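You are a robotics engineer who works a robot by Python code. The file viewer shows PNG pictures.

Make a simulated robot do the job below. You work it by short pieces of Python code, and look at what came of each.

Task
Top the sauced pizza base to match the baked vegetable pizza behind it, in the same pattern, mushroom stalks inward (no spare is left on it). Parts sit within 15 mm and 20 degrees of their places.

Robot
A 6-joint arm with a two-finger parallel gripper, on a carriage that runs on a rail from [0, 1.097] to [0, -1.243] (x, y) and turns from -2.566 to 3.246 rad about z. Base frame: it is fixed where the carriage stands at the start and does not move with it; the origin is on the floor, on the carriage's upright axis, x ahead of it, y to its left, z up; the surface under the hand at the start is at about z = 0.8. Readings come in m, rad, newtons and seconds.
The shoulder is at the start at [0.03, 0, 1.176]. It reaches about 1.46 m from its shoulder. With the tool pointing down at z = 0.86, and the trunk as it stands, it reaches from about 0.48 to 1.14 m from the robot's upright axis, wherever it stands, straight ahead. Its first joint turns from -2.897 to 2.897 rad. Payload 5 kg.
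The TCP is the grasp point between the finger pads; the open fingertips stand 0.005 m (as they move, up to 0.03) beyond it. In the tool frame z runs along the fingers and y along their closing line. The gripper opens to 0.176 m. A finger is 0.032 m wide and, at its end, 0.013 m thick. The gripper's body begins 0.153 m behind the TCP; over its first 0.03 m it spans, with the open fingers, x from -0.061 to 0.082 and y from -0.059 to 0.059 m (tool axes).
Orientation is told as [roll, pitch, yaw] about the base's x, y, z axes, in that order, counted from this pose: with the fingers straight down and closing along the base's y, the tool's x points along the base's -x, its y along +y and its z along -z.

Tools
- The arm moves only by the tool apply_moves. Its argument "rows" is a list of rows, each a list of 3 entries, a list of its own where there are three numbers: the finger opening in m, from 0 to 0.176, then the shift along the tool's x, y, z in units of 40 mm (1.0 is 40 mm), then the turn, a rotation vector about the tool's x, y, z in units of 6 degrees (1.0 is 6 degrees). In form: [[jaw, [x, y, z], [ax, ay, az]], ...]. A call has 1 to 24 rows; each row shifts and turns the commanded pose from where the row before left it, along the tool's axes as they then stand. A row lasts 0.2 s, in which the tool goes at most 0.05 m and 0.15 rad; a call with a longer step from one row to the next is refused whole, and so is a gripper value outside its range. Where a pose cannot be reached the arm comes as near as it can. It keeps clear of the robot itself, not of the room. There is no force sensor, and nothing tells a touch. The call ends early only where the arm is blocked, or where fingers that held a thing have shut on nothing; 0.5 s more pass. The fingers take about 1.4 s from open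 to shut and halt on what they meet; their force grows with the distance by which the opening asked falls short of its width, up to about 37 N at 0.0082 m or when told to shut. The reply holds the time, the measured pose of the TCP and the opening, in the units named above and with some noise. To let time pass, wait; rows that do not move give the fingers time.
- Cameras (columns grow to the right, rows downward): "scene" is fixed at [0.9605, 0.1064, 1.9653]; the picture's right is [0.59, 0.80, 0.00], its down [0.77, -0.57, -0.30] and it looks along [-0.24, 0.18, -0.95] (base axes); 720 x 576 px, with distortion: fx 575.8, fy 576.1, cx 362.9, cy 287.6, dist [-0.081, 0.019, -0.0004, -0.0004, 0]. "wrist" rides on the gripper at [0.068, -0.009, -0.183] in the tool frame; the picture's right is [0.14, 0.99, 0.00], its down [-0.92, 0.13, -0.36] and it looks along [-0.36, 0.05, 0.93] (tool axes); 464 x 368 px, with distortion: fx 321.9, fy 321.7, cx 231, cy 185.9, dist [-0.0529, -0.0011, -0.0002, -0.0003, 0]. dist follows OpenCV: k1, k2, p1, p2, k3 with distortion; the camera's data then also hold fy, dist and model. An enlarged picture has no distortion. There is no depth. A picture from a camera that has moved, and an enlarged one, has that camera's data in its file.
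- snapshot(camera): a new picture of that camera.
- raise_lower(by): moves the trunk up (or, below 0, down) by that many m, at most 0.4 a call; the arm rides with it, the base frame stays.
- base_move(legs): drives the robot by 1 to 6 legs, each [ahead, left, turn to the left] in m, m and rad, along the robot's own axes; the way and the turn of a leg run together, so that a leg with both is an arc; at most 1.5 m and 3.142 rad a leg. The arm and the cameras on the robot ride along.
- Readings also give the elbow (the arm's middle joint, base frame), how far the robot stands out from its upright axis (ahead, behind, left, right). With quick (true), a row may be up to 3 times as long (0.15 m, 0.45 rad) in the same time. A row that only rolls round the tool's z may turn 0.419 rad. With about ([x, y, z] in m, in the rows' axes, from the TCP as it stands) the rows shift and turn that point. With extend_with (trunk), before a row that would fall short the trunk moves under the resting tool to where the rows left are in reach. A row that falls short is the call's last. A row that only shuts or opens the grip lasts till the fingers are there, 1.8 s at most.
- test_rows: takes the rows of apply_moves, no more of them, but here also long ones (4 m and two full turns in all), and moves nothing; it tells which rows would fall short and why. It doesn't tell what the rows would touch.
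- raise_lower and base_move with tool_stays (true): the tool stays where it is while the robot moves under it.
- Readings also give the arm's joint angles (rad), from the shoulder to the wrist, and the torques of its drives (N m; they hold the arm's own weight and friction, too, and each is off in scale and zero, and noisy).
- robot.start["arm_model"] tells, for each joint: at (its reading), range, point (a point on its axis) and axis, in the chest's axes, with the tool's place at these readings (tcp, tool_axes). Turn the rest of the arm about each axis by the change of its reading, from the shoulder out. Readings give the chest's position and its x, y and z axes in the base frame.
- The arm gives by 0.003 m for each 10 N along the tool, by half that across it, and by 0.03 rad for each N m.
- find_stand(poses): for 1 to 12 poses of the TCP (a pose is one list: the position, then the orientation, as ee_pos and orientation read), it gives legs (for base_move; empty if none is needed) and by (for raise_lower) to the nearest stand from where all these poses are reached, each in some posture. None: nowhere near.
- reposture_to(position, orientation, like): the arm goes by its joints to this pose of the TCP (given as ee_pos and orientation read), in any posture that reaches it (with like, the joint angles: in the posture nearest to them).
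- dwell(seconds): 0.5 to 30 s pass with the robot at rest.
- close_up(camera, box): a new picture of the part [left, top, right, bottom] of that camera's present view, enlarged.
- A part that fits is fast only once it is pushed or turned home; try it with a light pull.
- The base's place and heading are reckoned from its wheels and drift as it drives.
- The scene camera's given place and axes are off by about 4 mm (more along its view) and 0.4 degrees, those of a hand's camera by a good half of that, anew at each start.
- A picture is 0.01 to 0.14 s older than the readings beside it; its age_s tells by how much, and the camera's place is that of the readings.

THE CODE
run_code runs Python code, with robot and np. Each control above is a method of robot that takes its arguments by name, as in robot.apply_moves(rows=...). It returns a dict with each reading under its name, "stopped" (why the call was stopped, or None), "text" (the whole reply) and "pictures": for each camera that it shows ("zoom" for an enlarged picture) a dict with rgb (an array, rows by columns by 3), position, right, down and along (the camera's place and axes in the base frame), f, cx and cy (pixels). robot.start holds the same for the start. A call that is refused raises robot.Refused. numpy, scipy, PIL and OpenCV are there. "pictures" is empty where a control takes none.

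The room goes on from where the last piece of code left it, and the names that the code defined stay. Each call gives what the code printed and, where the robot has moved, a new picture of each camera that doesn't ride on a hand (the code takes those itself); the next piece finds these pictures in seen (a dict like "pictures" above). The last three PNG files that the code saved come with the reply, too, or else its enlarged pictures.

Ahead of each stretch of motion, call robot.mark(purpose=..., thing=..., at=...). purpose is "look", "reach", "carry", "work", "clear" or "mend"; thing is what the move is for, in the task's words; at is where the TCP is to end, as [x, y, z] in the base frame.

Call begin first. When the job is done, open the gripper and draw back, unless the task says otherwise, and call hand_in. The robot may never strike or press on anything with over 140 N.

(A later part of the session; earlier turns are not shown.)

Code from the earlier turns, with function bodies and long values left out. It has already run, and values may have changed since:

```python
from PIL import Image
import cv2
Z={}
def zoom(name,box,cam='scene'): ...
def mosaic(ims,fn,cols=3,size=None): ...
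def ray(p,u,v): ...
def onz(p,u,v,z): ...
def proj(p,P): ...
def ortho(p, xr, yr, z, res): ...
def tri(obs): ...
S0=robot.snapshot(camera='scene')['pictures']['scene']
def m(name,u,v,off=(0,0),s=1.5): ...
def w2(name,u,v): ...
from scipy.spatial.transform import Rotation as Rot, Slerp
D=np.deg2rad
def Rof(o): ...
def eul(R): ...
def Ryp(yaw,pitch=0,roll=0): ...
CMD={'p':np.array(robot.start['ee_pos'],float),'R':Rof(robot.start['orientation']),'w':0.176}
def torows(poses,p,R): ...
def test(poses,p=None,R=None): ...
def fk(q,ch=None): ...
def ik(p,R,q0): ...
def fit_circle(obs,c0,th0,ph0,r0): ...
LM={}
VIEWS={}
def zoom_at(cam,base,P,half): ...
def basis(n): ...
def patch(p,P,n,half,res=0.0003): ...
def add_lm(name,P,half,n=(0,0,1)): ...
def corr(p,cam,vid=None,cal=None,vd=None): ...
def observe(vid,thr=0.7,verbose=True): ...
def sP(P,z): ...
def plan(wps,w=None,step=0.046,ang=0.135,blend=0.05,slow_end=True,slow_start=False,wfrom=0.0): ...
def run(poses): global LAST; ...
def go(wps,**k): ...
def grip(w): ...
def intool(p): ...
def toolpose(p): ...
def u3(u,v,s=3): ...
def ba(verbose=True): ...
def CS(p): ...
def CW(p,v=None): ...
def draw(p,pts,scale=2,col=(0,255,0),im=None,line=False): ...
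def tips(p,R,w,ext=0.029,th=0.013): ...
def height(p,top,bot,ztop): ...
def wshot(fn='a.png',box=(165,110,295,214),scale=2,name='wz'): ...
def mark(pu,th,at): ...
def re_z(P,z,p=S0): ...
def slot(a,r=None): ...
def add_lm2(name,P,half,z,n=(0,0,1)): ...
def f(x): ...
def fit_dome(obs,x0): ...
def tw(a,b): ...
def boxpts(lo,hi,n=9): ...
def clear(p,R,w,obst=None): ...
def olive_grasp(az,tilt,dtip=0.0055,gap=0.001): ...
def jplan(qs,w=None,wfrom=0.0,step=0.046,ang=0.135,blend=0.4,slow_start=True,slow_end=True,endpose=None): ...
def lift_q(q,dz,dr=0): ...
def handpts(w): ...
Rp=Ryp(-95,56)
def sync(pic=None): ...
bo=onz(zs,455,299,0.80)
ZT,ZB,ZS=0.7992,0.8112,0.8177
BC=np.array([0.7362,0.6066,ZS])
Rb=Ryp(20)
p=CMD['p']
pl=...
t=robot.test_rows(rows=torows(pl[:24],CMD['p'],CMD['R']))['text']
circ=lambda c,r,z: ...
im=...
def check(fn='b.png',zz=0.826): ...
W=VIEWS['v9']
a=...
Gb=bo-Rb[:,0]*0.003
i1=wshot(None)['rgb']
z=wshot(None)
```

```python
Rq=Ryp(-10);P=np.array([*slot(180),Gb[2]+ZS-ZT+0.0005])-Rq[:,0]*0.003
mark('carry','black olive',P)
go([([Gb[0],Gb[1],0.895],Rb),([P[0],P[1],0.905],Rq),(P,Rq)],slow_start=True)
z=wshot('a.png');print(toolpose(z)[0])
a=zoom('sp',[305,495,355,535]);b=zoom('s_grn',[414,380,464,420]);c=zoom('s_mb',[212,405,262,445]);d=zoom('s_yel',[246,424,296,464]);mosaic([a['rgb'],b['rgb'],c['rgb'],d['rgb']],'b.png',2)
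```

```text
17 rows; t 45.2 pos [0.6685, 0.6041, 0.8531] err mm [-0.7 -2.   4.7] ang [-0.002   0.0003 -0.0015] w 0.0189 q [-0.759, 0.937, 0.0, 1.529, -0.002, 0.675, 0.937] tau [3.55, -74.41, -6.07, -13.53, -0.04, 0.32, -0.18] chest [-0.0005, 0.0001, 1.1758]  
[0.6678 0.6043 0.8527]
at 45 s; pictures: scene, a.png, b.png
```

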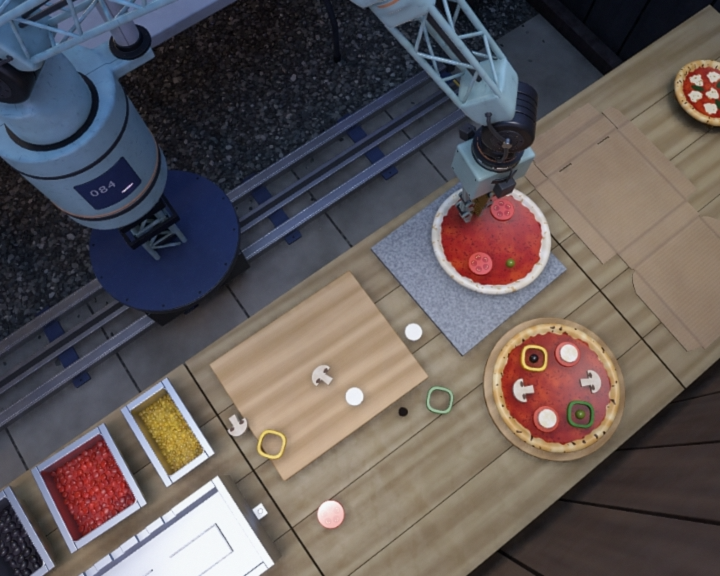

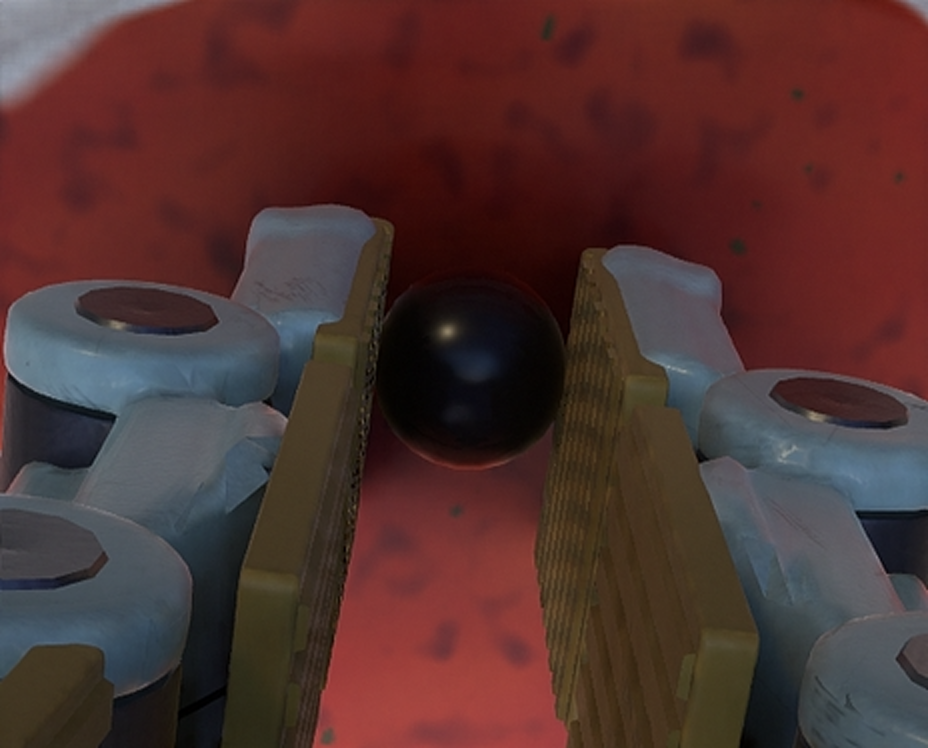

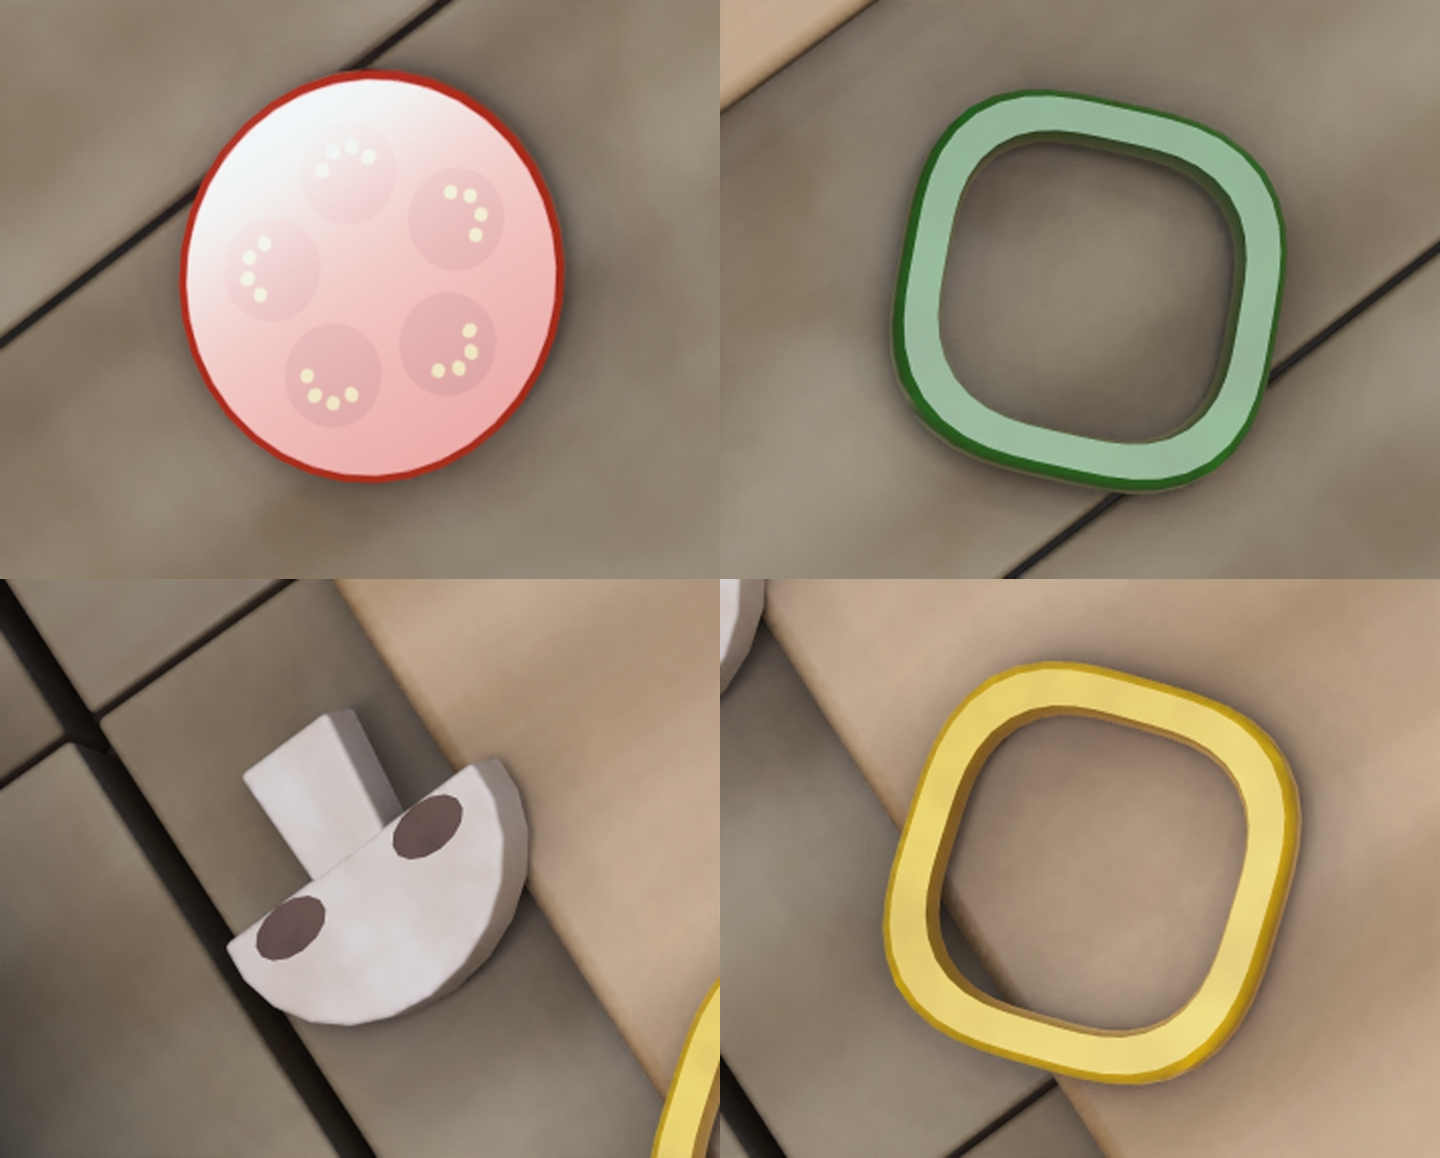

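```python
sync();mark('carry','black olive',P);go([(P,Rq)])
mark('clear','black olive',P+[0,0,0.05]);grip(0.030)
CMD['R']=Rot.from_rotvec([0.005,0,0]).as_matrix()@CMD['R']
zs=CS(Z['sp']);cs=np.array([onz(zs,*c,0.8085) for c in [(272,270),(348,173),(456,218),(448,344),(333,375)]]);tC=cs.mean(0)
ang=lambda cs:np.rad2deg(np.arctan2(*(cs-cs.mean(0))[:,1::-1].T))
nC=np.array([0.42,0,0.907]);co=[]
for c in [(1140,207),(1186,141),(1259,160),(1258,236),(1184,265)]:
    a=m('tomC',*c,off=(960,0));o,d=ray(CS(a[0]),a[1],a[2]);co.append(o+d*((LM['tomC']['P']-o)@nC)/(d@nC))
co=np.array(co);dy=np.mean((ang(cs)-ang(co)+180)%360-180);print(tC,co.mean(0),'turned',dy)
Rt=Ryp(-15);p=CMD['p'];Gc=np.array([tC[0],tC[1],ZT+0.0305])
mark('mend','spare tomato slice',Gc)
go([(p+[0,0,0.06],Rq),([tC[0],tC[1],0.905],Rt),([tC[0],tC[1],0.858],Rt)],slow_start=True,w=0.066,wfrom=1.0);sync()
z=CW(wshot(None));im=None
for Q in tips(Gc,Rt,0.066,0.03): im=draw(z,Q,2,im=im,line=True)
Image.fromarray(draw(z,[tC],2,im=im)).save('a.png');_=check()
```

```text
sync mm [-1.1 -1.5  4.3]
1 rows; t 45.7 pos [0.6699, 0.6081, 0.8488] err mm [0.7 2.  0.4] ang [-0.003   0.0005 -0.0015] w 0.0189 q [-0.761, 0.946, 0.0, 1.518, -0.003, 0.681, 0.939] tau [2.54, -74.6, -6.79, -13.09, -0.02, 0.52, -0.16] chest [-0.0005, 0.0002, 1.1757]  
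1 rows; t 46.3 pos [0.6701, 0.6072, 0.8466] err mm [ 0.9  1.1 -1.8] ang [-0.002   0.0003 -0.0015] w 0.0299 q [-0.759, 0.944, 0.0, 1.524, -0.003, 0.674, 0.939] tau [3.03, -74.76, -6.69, -12.77, 0.0, 0.44, -0.18] chest [-0.0003, 0.0002, 1.1757]  
[0.9887 0.0024 0.8085] [0.8935 0.0162 0.8181] turned -4.797761593588132
19 rows; t 50.5 pos [0.9913, 0.0042, 0.8568] err mm [ 2.6  1.8 -1.2] ang [-0.0048  0.0013  0.0028] w 0.066 q [-0.005, 1.031, 0.0, 1.269, -0.007, 0.841, 0.269] tau [2.79, -79.34, -6.34, -15.83, -0.11, 0.24, -0.19] chest [-0.0005, 0.0002, 1.1757]  
sync mm [ 2.5  1.1 -0.5]
at 50 s; pictures: scene, a.png, b.png
```

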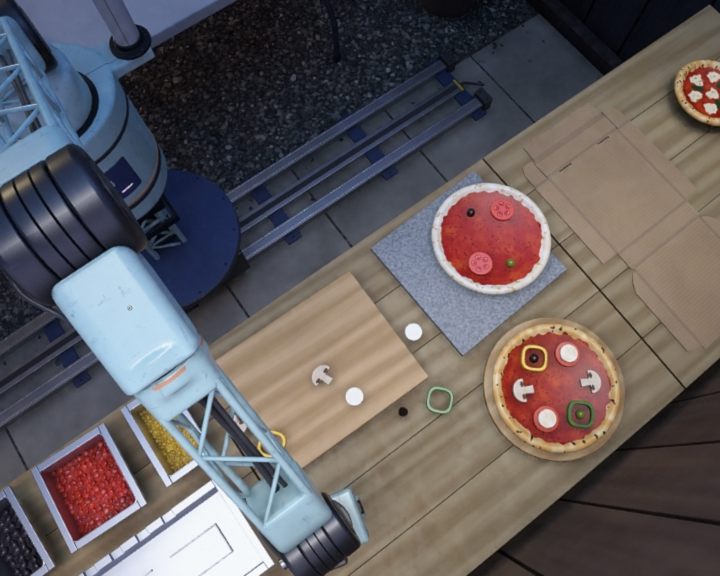

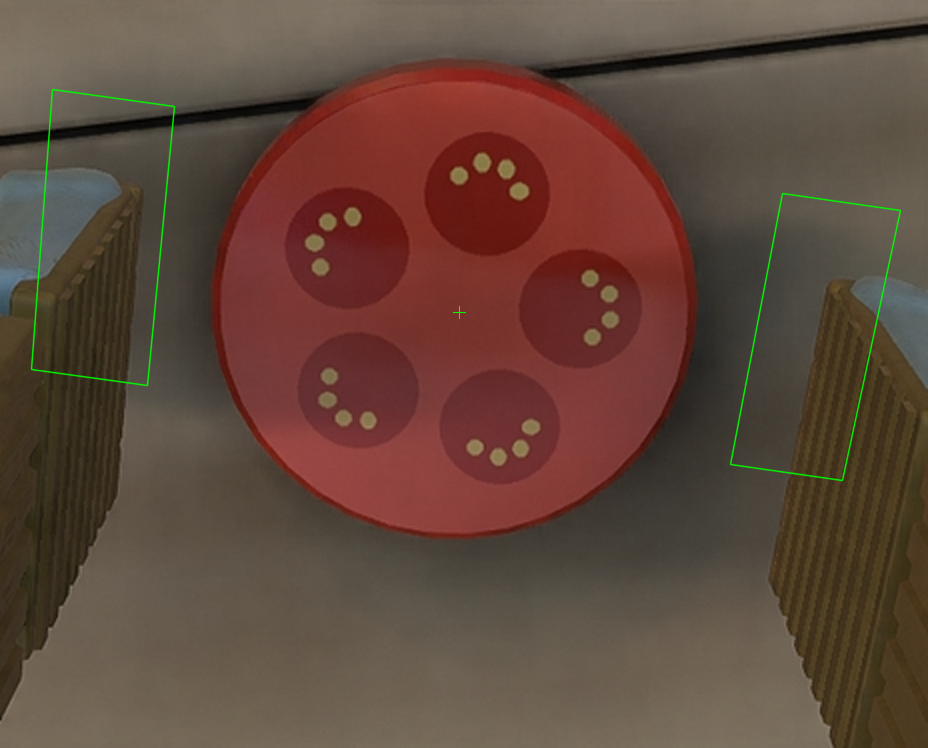

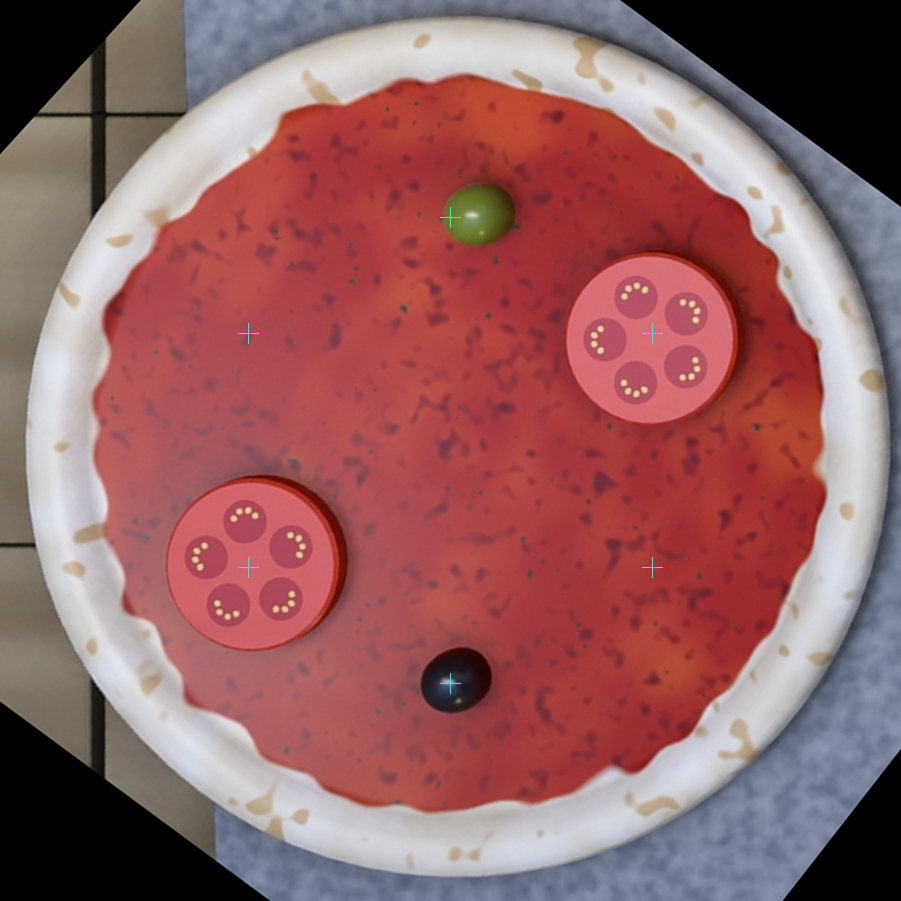

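```python
def ringfit(pic,c,zz,maskf,res=0.0002):
    o=ortho(pic,(c[0]-0.04,c[0]+0.04),(c[1]-0.04,c[1]+0.04),zz,res);M=maskf(o.astype(float)).astype(np.uint8)
    M=cv2.morphologyEx(M,cv2.MORPH_OPEN,np.ones((3,3)))
    cn=max(cv2.findContours(M,cv2.RETR_EXTERNAL,cv2.CHAIN_APPROX_NONE)[0],key=lambda k:cv2.contourArea(cv2.convexHull(k)));F=np.zeros_like(M);cv2.fillPoly(F,[cv2.convexHull(cn)],1)
    i,j=np.nonzero(F);X=np.c_[c[0]+0.04-i*res,c[1]+0.04-j*res];cc=X.mean(0);w=(X-cc)@[1,1j];a=np.rad2deg(np.angle((w**4).sum()))/4
    wd=[float(np.ptp((X-cc)@[np.cos(D(a+k)),np.sin(D(a+k))]).round(4)) for k in(0,45,90,135)]
    cv2.drawContours(o,[cv2.convexHull(cn)],-1,(0,0,255),1);return cc,a,wd,o
ymask=lambda o:(o[...,1]-o[...,2]>65)&(o[...,0]>150)
gmask=lambda o:(o[...,1]-o[...,0]>12)&(o[...,1]>120)
yc,ya,yw,o1=ringfit(CS(Z['s_yel']),[0.817,-0.016],0.821,ymask);print(yc,ya,yw)
gc,ga,gw,o2=ringfit(CS(Z['s_grn']),[0.943,0.301],0.809,gmask);print(gc,ga,gw)
c=onz(CS(S0),534,358,0.827);r3=ringfit(CS(Z['m_yel']),c,0.827,lambda o:(o[...,1]>170)&(o[...,1]-o[...,2]>60));print(r3[:3])
c=onz(CS(S0),581,414,0.827);r4=ringfit(CS(Z['m_grn']),c,0.827,lambda o:(o[...,1]-o[...,0]>30)&(o[...,1]>115));print(r4[:3])
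mosaic([o1,o2,r3[3],r4[3]],'b.png',4)
mark('mend','spare tomato slice',Gc);go([(Gc,Rt)]);grip(0.0445)
Rt2=Ryp(-15-dy);Pc=np.array([0.920,0.016,Gc[2]+0.0003]);mark('mend','spare tomato slice',Pc)
go([(Gc+[0,0,0.02],Rt),(Pc+[0,0,0.02],Rt2),(Pc,Rt2)],slow_start=True)
i1=wshot(None)['rgb'];mark('clear','spare tomato slice',Pc+[0,0,0.05]);grip(0.068)
Ry=Ryp(ya-45);Gy=np.array([*yc,ZB+0.0305]);mark('reach','yellow pepper ring',Gy)
go([(Pc+[0,0,0.055],Rt2),([*yc,0.885],Ry),([*yc,0.868],Ry)],slow_start=True);sync()
z=CW(wshot(None,box=(155,100,305,220)));im=None
for Q in tips(Gy,Ry,0.068,0.03): im=draw(z,Q,2,im=im,line=True)
mosaic([i1,draw(z,[[*yc,0.821]],2,im=im)],'a.png',2,(928,748))
```

```text
[ 0.8162 -0.0145] -6.3913898513830185 [0.0597, 0.0531, 0.0595, 0.0528]
[0.9417 0.3031] -3.6830724200081892 [0.0569, 0.0508, 0.0569, 0.0507]
(array([0.9907, 0.5054]), np.float64(0.3726948575725815), [0.0568, 0.0505, 0.0568, 0.0506])
(array([1.1307, 0.5062]), np.float64(0.3347517677030876), [0.0564, 0.0503, 0.0564, 0.0503])
Traceback (most recent call last):
  File "code38", line 14, in <module>
    mosaic([o1,o2,r3[3],r4[3]],'b.png',4)
    ~~~~~~^^^^^^^^^^^^^^^^^^^^^^^^^^^^^^^
  File "code2", line 10, in mosaic
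    for k,i in enumerate(ims): M[(k//cols)*h:(k//cols+1)*h,(k%cols)*w:(k%cols+1)*w]=i
                               ~^^^^^^^^^^^^^^^^^^^^^^^^^^^^^^^^^^^^^^^^^^^^^^^^^^^
ValueError: could not broadcast input array from shape (401,401,3) into shape (401,400,3)
at 50 s; pictures: none, as the robot has not moved
```

```python
mark('mend','spare tomato slice',Gc);go([(Gc,Rt)]);grip(0.0445)
Rt2=Ryp(-15-dy);Pc=np.array([0.920,0.016,Gc[2]+0.0003]);mark('mend','spare tomato slice',Pc)
go([(Gc+[0,0,0.02],Rt),(Pc+[0,0,0.02],Rt2),(Pc,Rt2)],slow_start=True)
i1=wshot(None)['rgb'];mark('clear','spare tomato slice',Pc+[0,0,0.05]);grip(0.068)
Ry=Ryp(ya+45);Gy=np.array([*yc,ZB+0.0305]);mark('reach','yellow pepper ring',Gy)
go([(Pc+[0,0,0.06],Rt2),([*yc,0.89],Ry),([*yc,0.868],Ry)],slow_start=True);sync()
z=CW(wshot(None,box=(155,100,305,220)));im=None
for Q in tips(Gy,Ry,0.068,0.03): im=draw(z,Q,2,im=im,line=True)
mosaic([i1,draw(z,[[*yc,0.821]],2,im=im)],'a.png',2,(928,748))
```

```text
2 rows; t 51.3 pos [0.9884, 0.0029, 0.831] err mm [-0.3  0.5  1.3] ang [-0.0053 -0.0006  0.0028] w 0.066 q [-0.005, 1.056, 0.0, 1.278, -0.009, 0.808, 0.269] tau [4.62, -78.44, -5.95, -18.1, -0.02, 0.33, 0.0] chest [-0.0007, 0.0002, 1.1758]  
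1 rows; t 52.6 pos [0.9884, 0.0028, 0.8305] err mm [-0.3  0.4  0.8] ang [-0.0053 -0.0006  0.0028] w 0.0453 q [-0.005, 1.056, 0.0, 1.279, -0.007, 0.805, 0.269] tau [3.21, -80.22, -6.16, -15.91, -0.09, 0.3, -0.09] chest [-0.0004, 0.0002, 1.1757]  
5 rows; t 54.1 pos [0.9185, 0.0161, 0.8311] err mm [-1.5  0.1  1.1] ang [-0.0061  0.0001  0.0011] w 0.0452 q [-0.021, 0.97, 0.0, 1.504, -0.009, 0.667, 0.204] tau [3.88, -75.91, -6.21, -14.95, -0.23, 0.32, -0.23] chest [-0.0006, 0.0002, 1.1757]  
1 rows; t 54.8 pos [0.9187, 0.0161, 0.8309] err mm [-1.3  0.1  0.9] ang [-0.0061  0.0001  0.0011] w 0.068 q [-0.021, 0.97, 0.0, 1.504, -0.009, 0.667, 0.204] tau [2.53, -76.72, -5.81, -13.49, -0.14, 0.24, -0.03] chest [-0.0004, 0.0002, 1.1757]  
11 rows; t 57.5 pos [0.8145, -0.0148, 0.8696] err mm [-1.7 -0.3  1.6] ang [-0.0098  0.0011  0.0042] w 0.068 q [0.014, 0.824, 0.0, 1.784, -0.017, 0.536, -0.675] tau [3.38, -66.17, -6.42, -13.1, -0.13, 0.36, -0.15] chest [-0.0007, 0.0002, 1.1758]  
sync mm [-2.1  0.3  1.4]
at 57 s; pictures: scene, a.png
```

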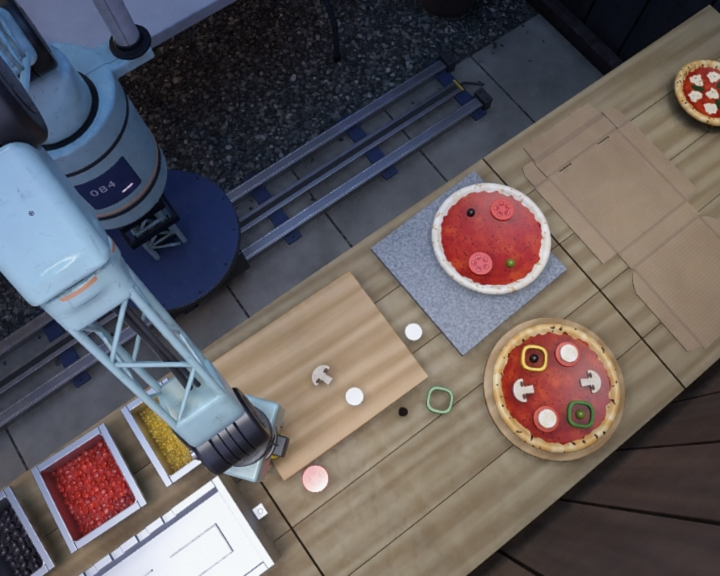

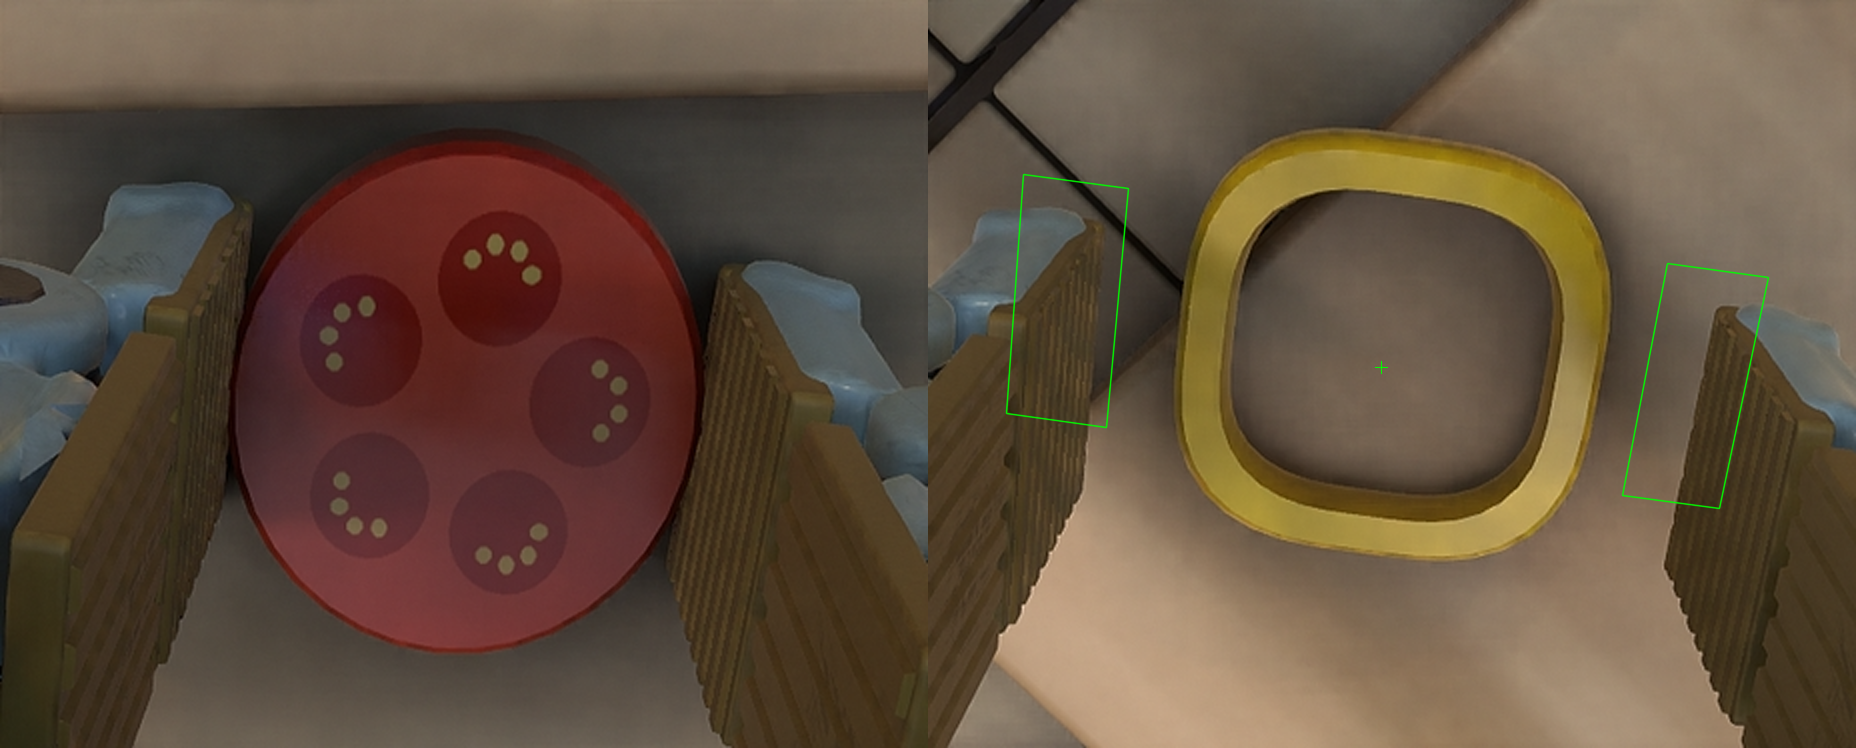

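```python
Gy=Gy+Ry[:,0]*0.0006+Ry[:,1]*0.0006;Gy[2]=ZB+0.030
mark('reach','yellow pepper ring',Gy);go([(Gy,Ry)]);i1=wshot(None)['rgb']
grip(0.047);z=wshot(None);mosaic([i1,z['rgb']],'a.png',2,(928,748));print(toolpose(z)[0])
```

```text
2 rows; t 58.3 pos [0.8168, -0.0142, 0.8409] err mm [ 1.4  0.2 -0.3] ang [-0.0077  0.0016  0.0022] w 0.068 q [0.016, 0.86, 0.0, 1.782, -0.017, 0.499, -0.675] tau [3.69, -65.71, -6.34, -10.31, 0.0, -0.04, 0.0] chest [-0.0006, 0.0002, 1.1758]  
1 rows; t 59.0 pos [0.8138, -0.0134, 0.8419] err mm [-1.6  1.   0.7] ang [-0.0023  0.0045  0.0022] w 0.057 q [0.017, 0.86, 0.0, 1.782, -0.005, 0.503, -0.689] tau [3.24, -66.03, -6.79, -10.37, -0.57, -0.26, -0.04] chest [-0.0006, 0.0003, 1.1758]  
[ 0.8158 -0.0119  0.8412]
at 59 s; pictures: scene, a.png
```

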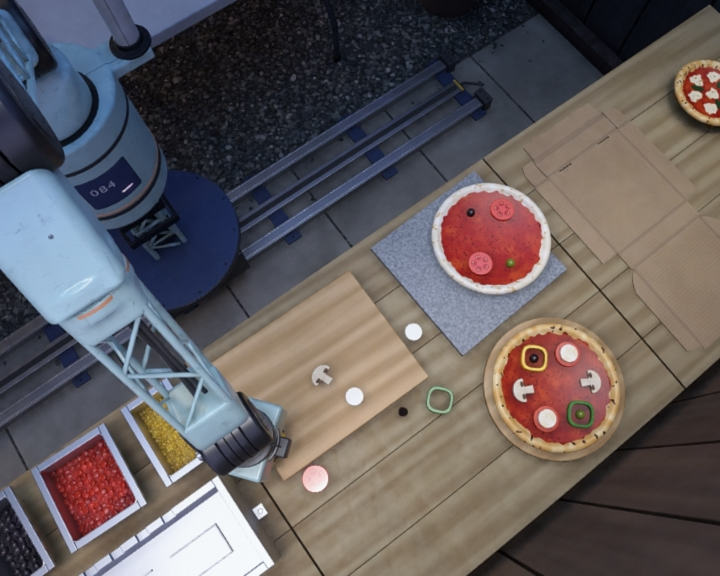

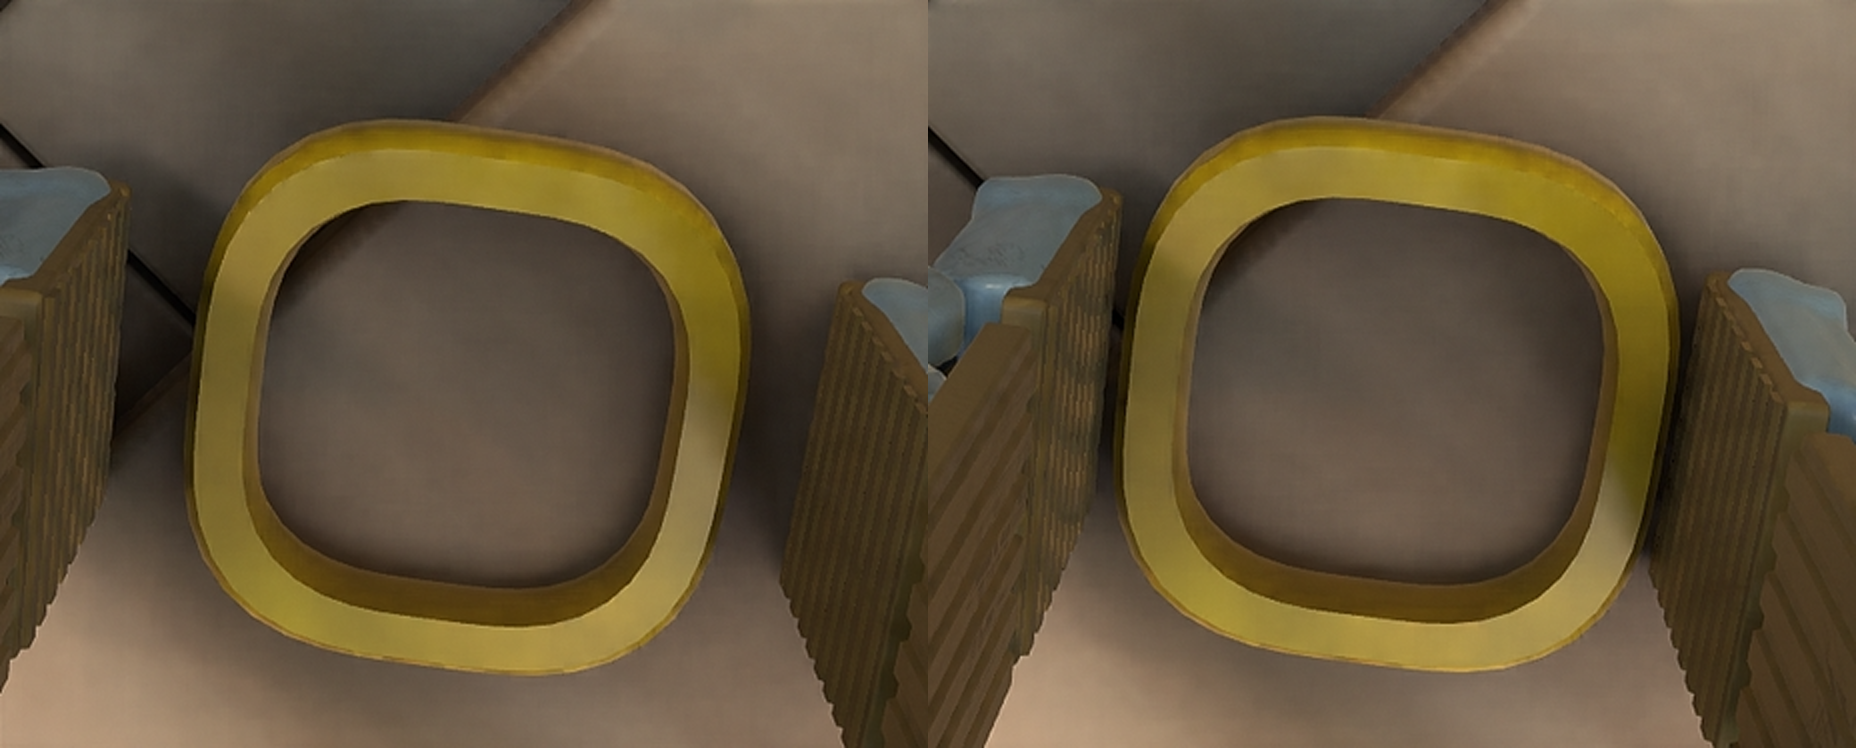

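```python
Rq=Ryp(45);P=np.array([*slot(180),0.8415+ZS-ZB+0.0003]);mark('carry','yellow pepper ring',P)
go([(Gy+[0,0,0.025],Ry)],slow_start=True,slow_end=False)
i1=wshot(None)['rgb']
if LAST['width']>0.051:
    go([(Gy+[0,0.01,0.06],Ry),([P[0],P[1],0.905],Rq),([P[0],P[1],0.873],Rq)]);sync()
z=CW(wshot(None));im=draw(z,[[*slot(180),ZS]],2)
mosaic([i1,im],'a.png',2,(928,748))
```

```text
2 rows; t 59.9 pos [0.8154, -0.014, 0.8651] err mm [ 0.   0.4 -1.1] ang [-0.0097  0.0025  0.0012] w 0.057 q [0.014, 0.829, 0.0, 1.782, -0.016, 0.532, -0.675] tau [3.35, -70.78, -6.54, -10.59, -0.08, -0.01, -0.21] chest [0.0, 0.0001, 1.1757]  
16 rows; t 63.5 pos [0.6666, 0.6062, 0.8698] err mm [ 0.4 -0.4 -3.2] ang [-0.0071  0.0014 -0.0004] w 0.057 q [-0.763, 0.92, 0.0, 1.522, -0.005, 0.707, -0.017] tau [3.69, -74.44, -5.82, -13.68, -0.17, 0.16, 0.05] chest [-0.0005, 0.0001, 1.1758]  
sync mm [-0.1  0.  -3.4]
at 63 s; pictures: scene, a.png
```

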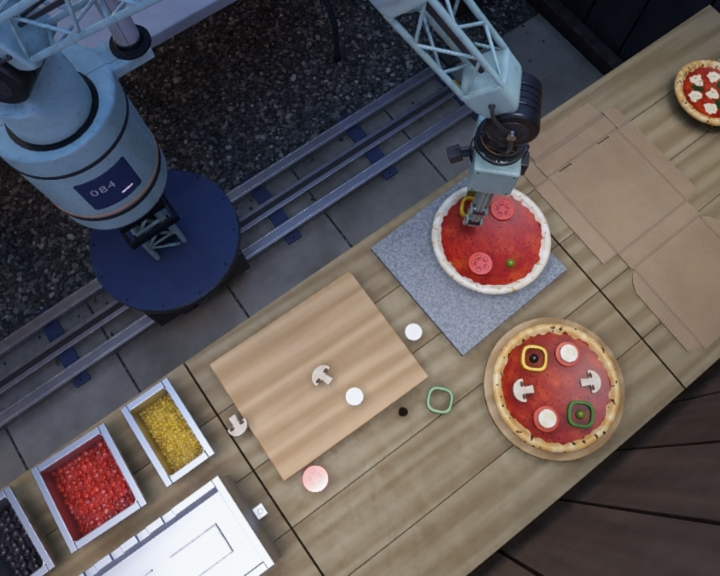

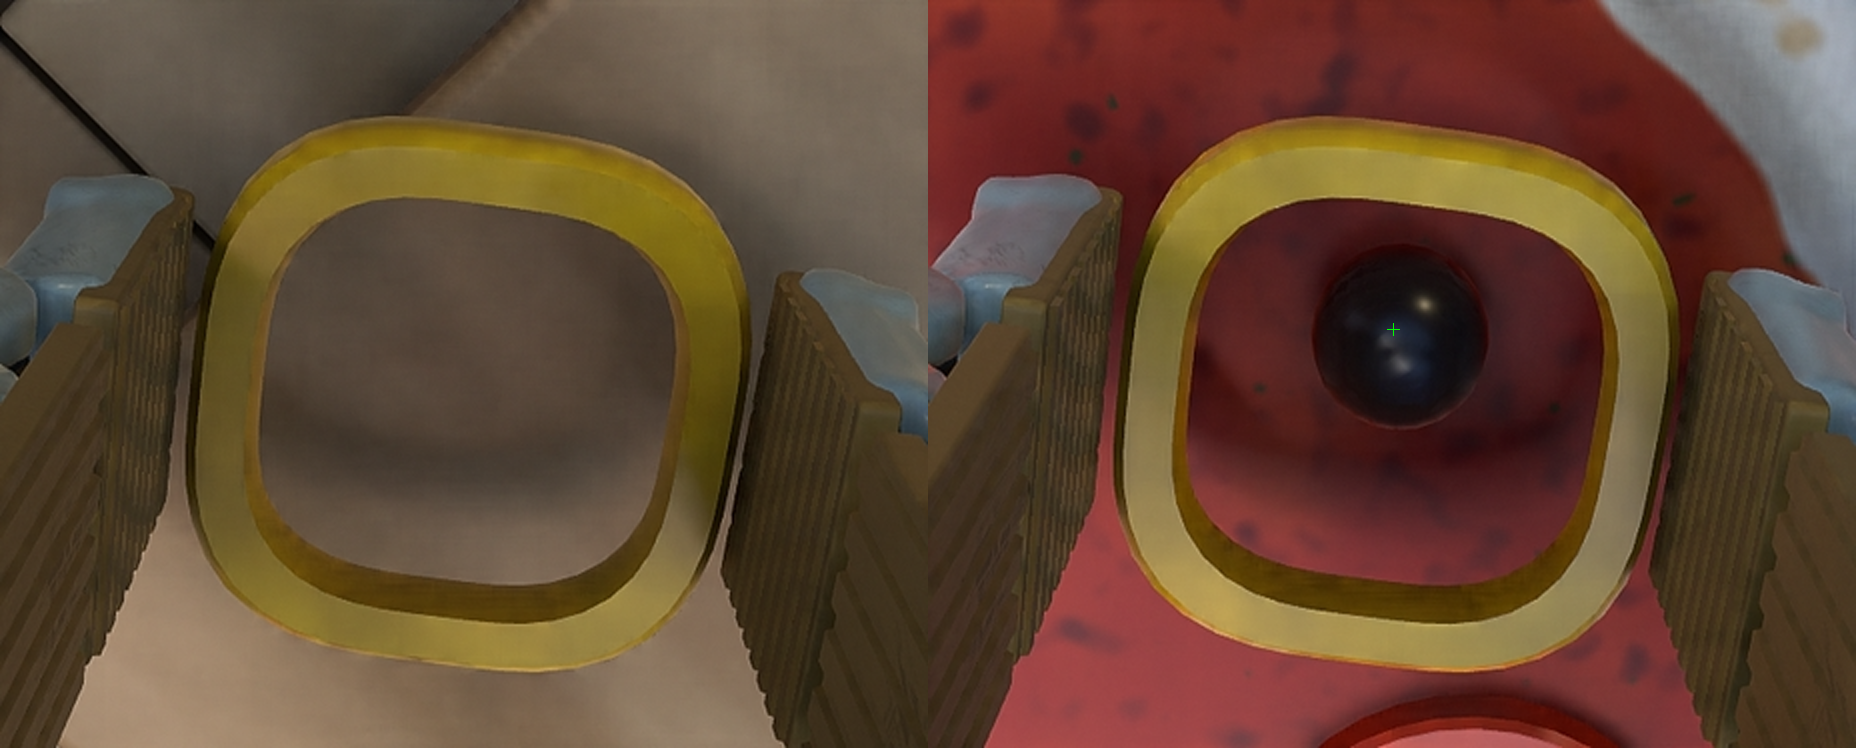

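```python
CMD['R']=Rot.from_rotvec([-0.004,0,0]).as_matrix()@CMD['R']
P=np.array([*slot(180,0.067),0.8486]);Rq=Ryp(43);mark('carry','yellow pepper ring',P)
go([(P,Rq)]);i1=wshot(None)['rgb']
mark('clear','yellow pepper ring',P+[0,0,0.05]);grip(0.063);i2=wshot(None)['rgb']
Rn=Ryp(ga+45);Gn=np.array([*gc,ZT+0.0306]);mark('reach','green pepper ring',Gn)
go([(P+[0,0,0.06],Rq),([*gc,0.90],Rn),([*gc,0.858],Rn)],slow_start=True,w=0.069,wfrom=1.0);sync()
z=CW(wshot(None,box=(155,100,305,220)));im=None
for Q in tips(Gn,Rn,0.069,0.03): im=draw(z,Q,2,im=im,line=True)
mosaic([i1,i2,draw(z,[[*gc,0.809]],2,im=im)],'a.png',3,(620,500));_=check()
```

```text
2 rows; t 64.3 pos [0.6696, 0.6061, 0.8498] err mm [ 0.4 -0.5  1.2] ang [ 0.0034 -0.0051  0.0025] w 0.057 q [-0.759, 0.942, 0.0, 1.527, -0.003, 0.67, 0.01] tau [3.68, -73.7, -7.17, -13.97, -0.1, 0.15, -0.13] chest [-0.0005, 0.0001, 1.1758]  
1 rows; t 65.0 pos [0.6699, 0.6065, 0.8493] err mm [ 0.7 -0.1  0.7] ang [ 0.002  -0.0036  0.0025] w 0.063 q [-0.759, 0.944, 0.0, 1.525, -0.003, 0.67, 0.01] tau [2.01, -75.42, -6.4, -12.17, -0.16, 0.1, -0.12] chest [-0.0004, 0.0002, 1.1757]  
13 rows; t 68.0 pos [0.9423, 0.3041, 0.8562] err mm [ 0.6  1.  -1.8] ang [-0.0006  0.0022  0.0059] w 0.069 q [-0.321, 1.035, 0.0, 1.265, 0.002, 0.843, -0.408] tau [4.58, -80.35, -6.8, -16.21, -0.08, 0.37, -0.09] chest [-0.0004, 0.0003, 1.1757]  
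sync mm [ 0.6  0.5 -1.7]
at 68 s; pictures: scene, a.png, b.png
```

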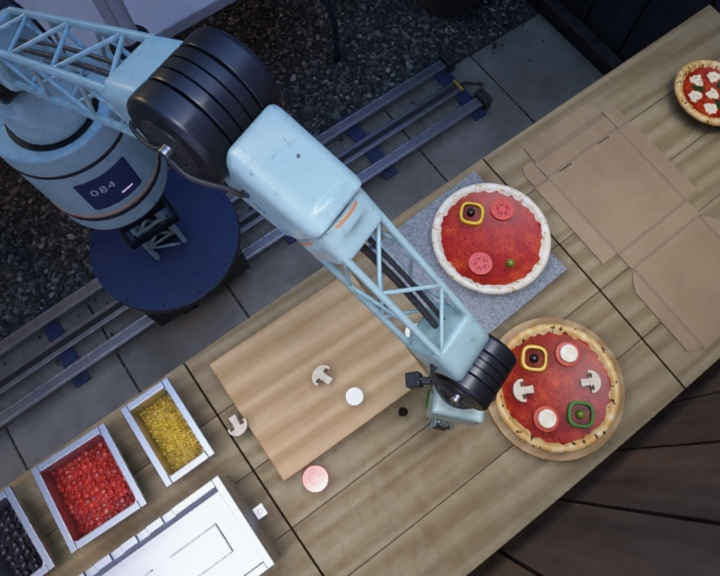

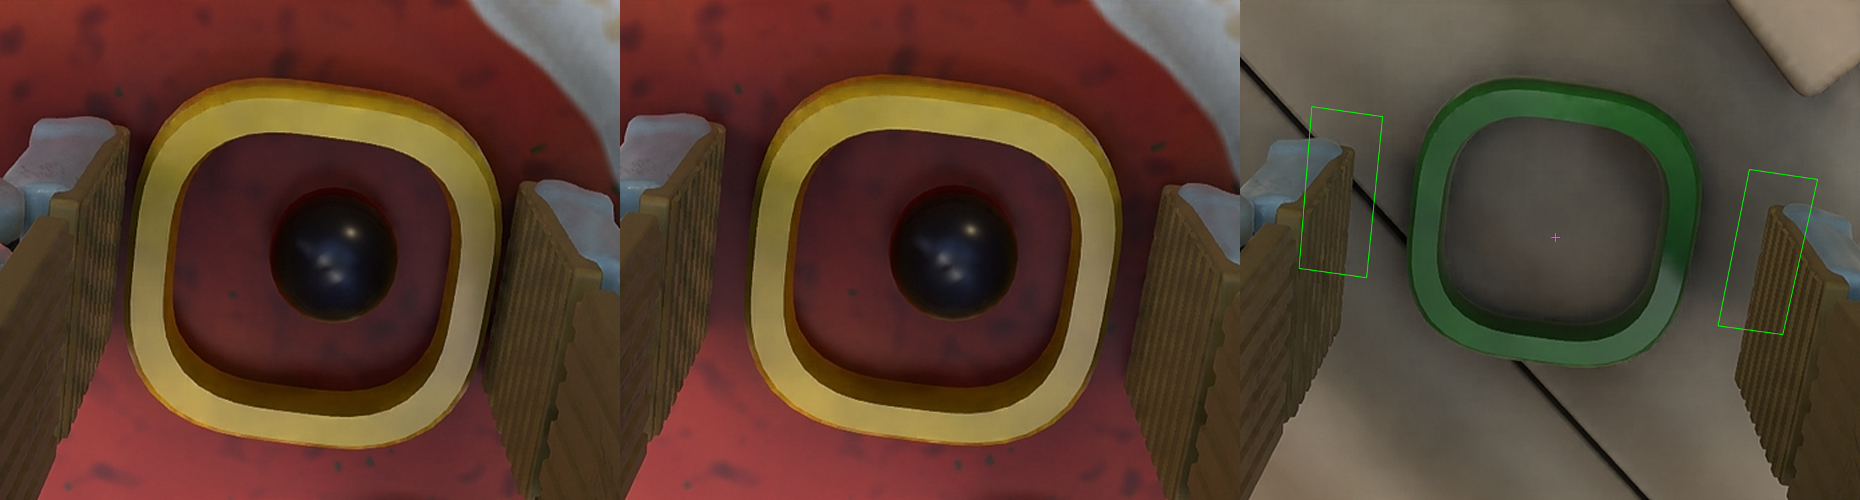

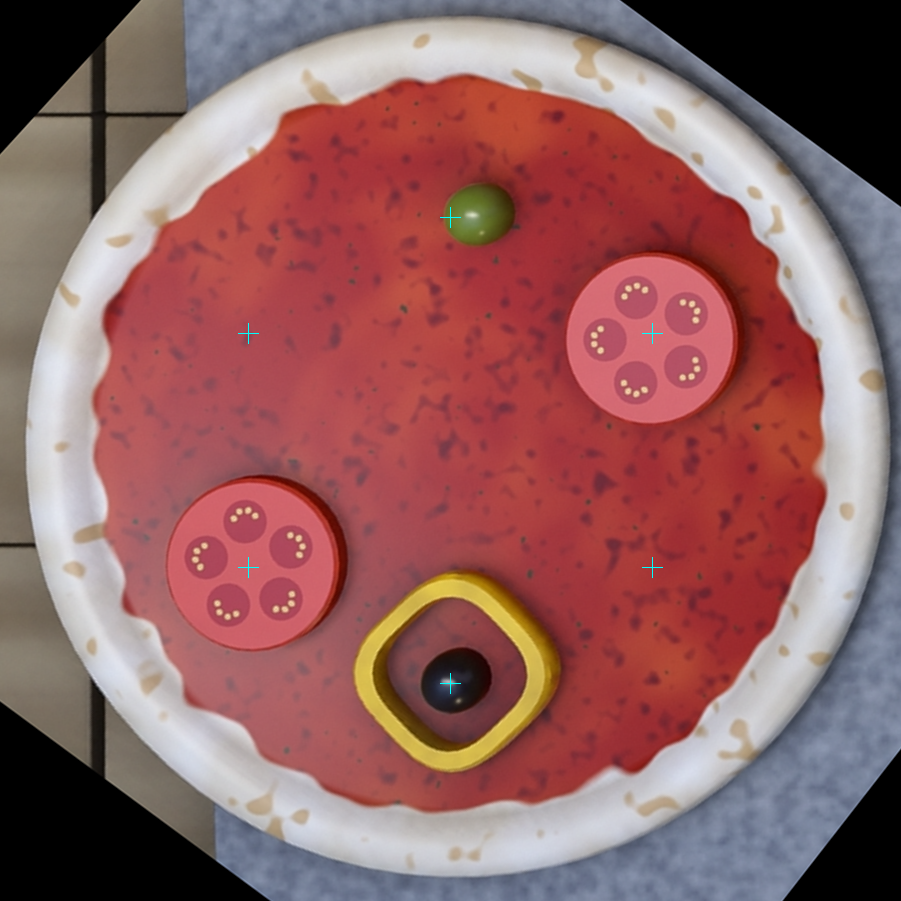

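```python
Gn=Gn+Rn[:,0]*0.001;mark('reach','green pepper ring',Gn);go([(Gn,Rn)]);grip(0.051)
z=wshot(None);i1=z['rgb'];zg=(toolpose(z)[0][2]+LAST['ee_pos'][2])/2
assert 0.0535<LAST['width']<0.060
Rq=Ryp(44);P=np.array([*(slot(0,0.0675)+[0,-0.002]),zg+ZS-ZT]);mark('carry','green pepper ring',P)
go([(Gn+[0,0,0.075],Rn),([P[0],P[1],0.905],Rq),([P[0],P[1],0.873],Rq)],slow_start=True);sync()
z=CW(wshot(None));im=draw(z,[[*P[:2],ZS]],2)
mosaic([i1,im],'a.png',2,(928,748))
c=zoom('s_mb',[212,405,262,445]);d=zoom('s_ma',[296,355,346,395]);mosaic([c['rgb'],d['rgb']],'b.png',2)
```

```text
2 rows; t 68.9 pos [0.9399, 0.3016, 0.8327] err mm [-1.  -0.9  2.9] ang [-0.0007 -0.0007  0.0059] w 0.069 q [-0.319, 1.056, 0.0, 1.274, 0.0, 0.812, -0.408] tau [3.62, -80.94, -5.9, -15.41, -0.15, 0.13, -0.15] chest [-0.0007, 0.0001, 1.1758]  
1 rows; t 69.8 pos [0.9399, 0.3017, 0.8323] err mm [-1.  -0.8  2.5] ang [ 0.0007 -0.0008 -0.0041] w 0.0573 q [-0.321, 1.056, 0.0, 1.276, 0.0, 0.808, -0.4] tau [2.28, -81.3, -6.91, -16.14, 0.04, 0.35, -0.11] chest [-0.0004, 0.0002, 1.1757]  
12 rows; t 72.7 pos [0.8036, 0.6039, 0.8734] err mm [-0.1 -0.7  0.4] ang [ 0.0007  0.0007 -0.0029] w 0.0573 q [-0.663, 1.045, 0.0, 1.194, 0.0, 0.902, -0.103] tau [2.19, -80.56, -7.17, -15.89, -0.25, 0.2, -0.12] chest [-0.0005, 0.0001, 1.1757]  
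sync mm [-0.1 -0.7  0.9]
at 73 s; pictures: scene, a.png, b.png
```

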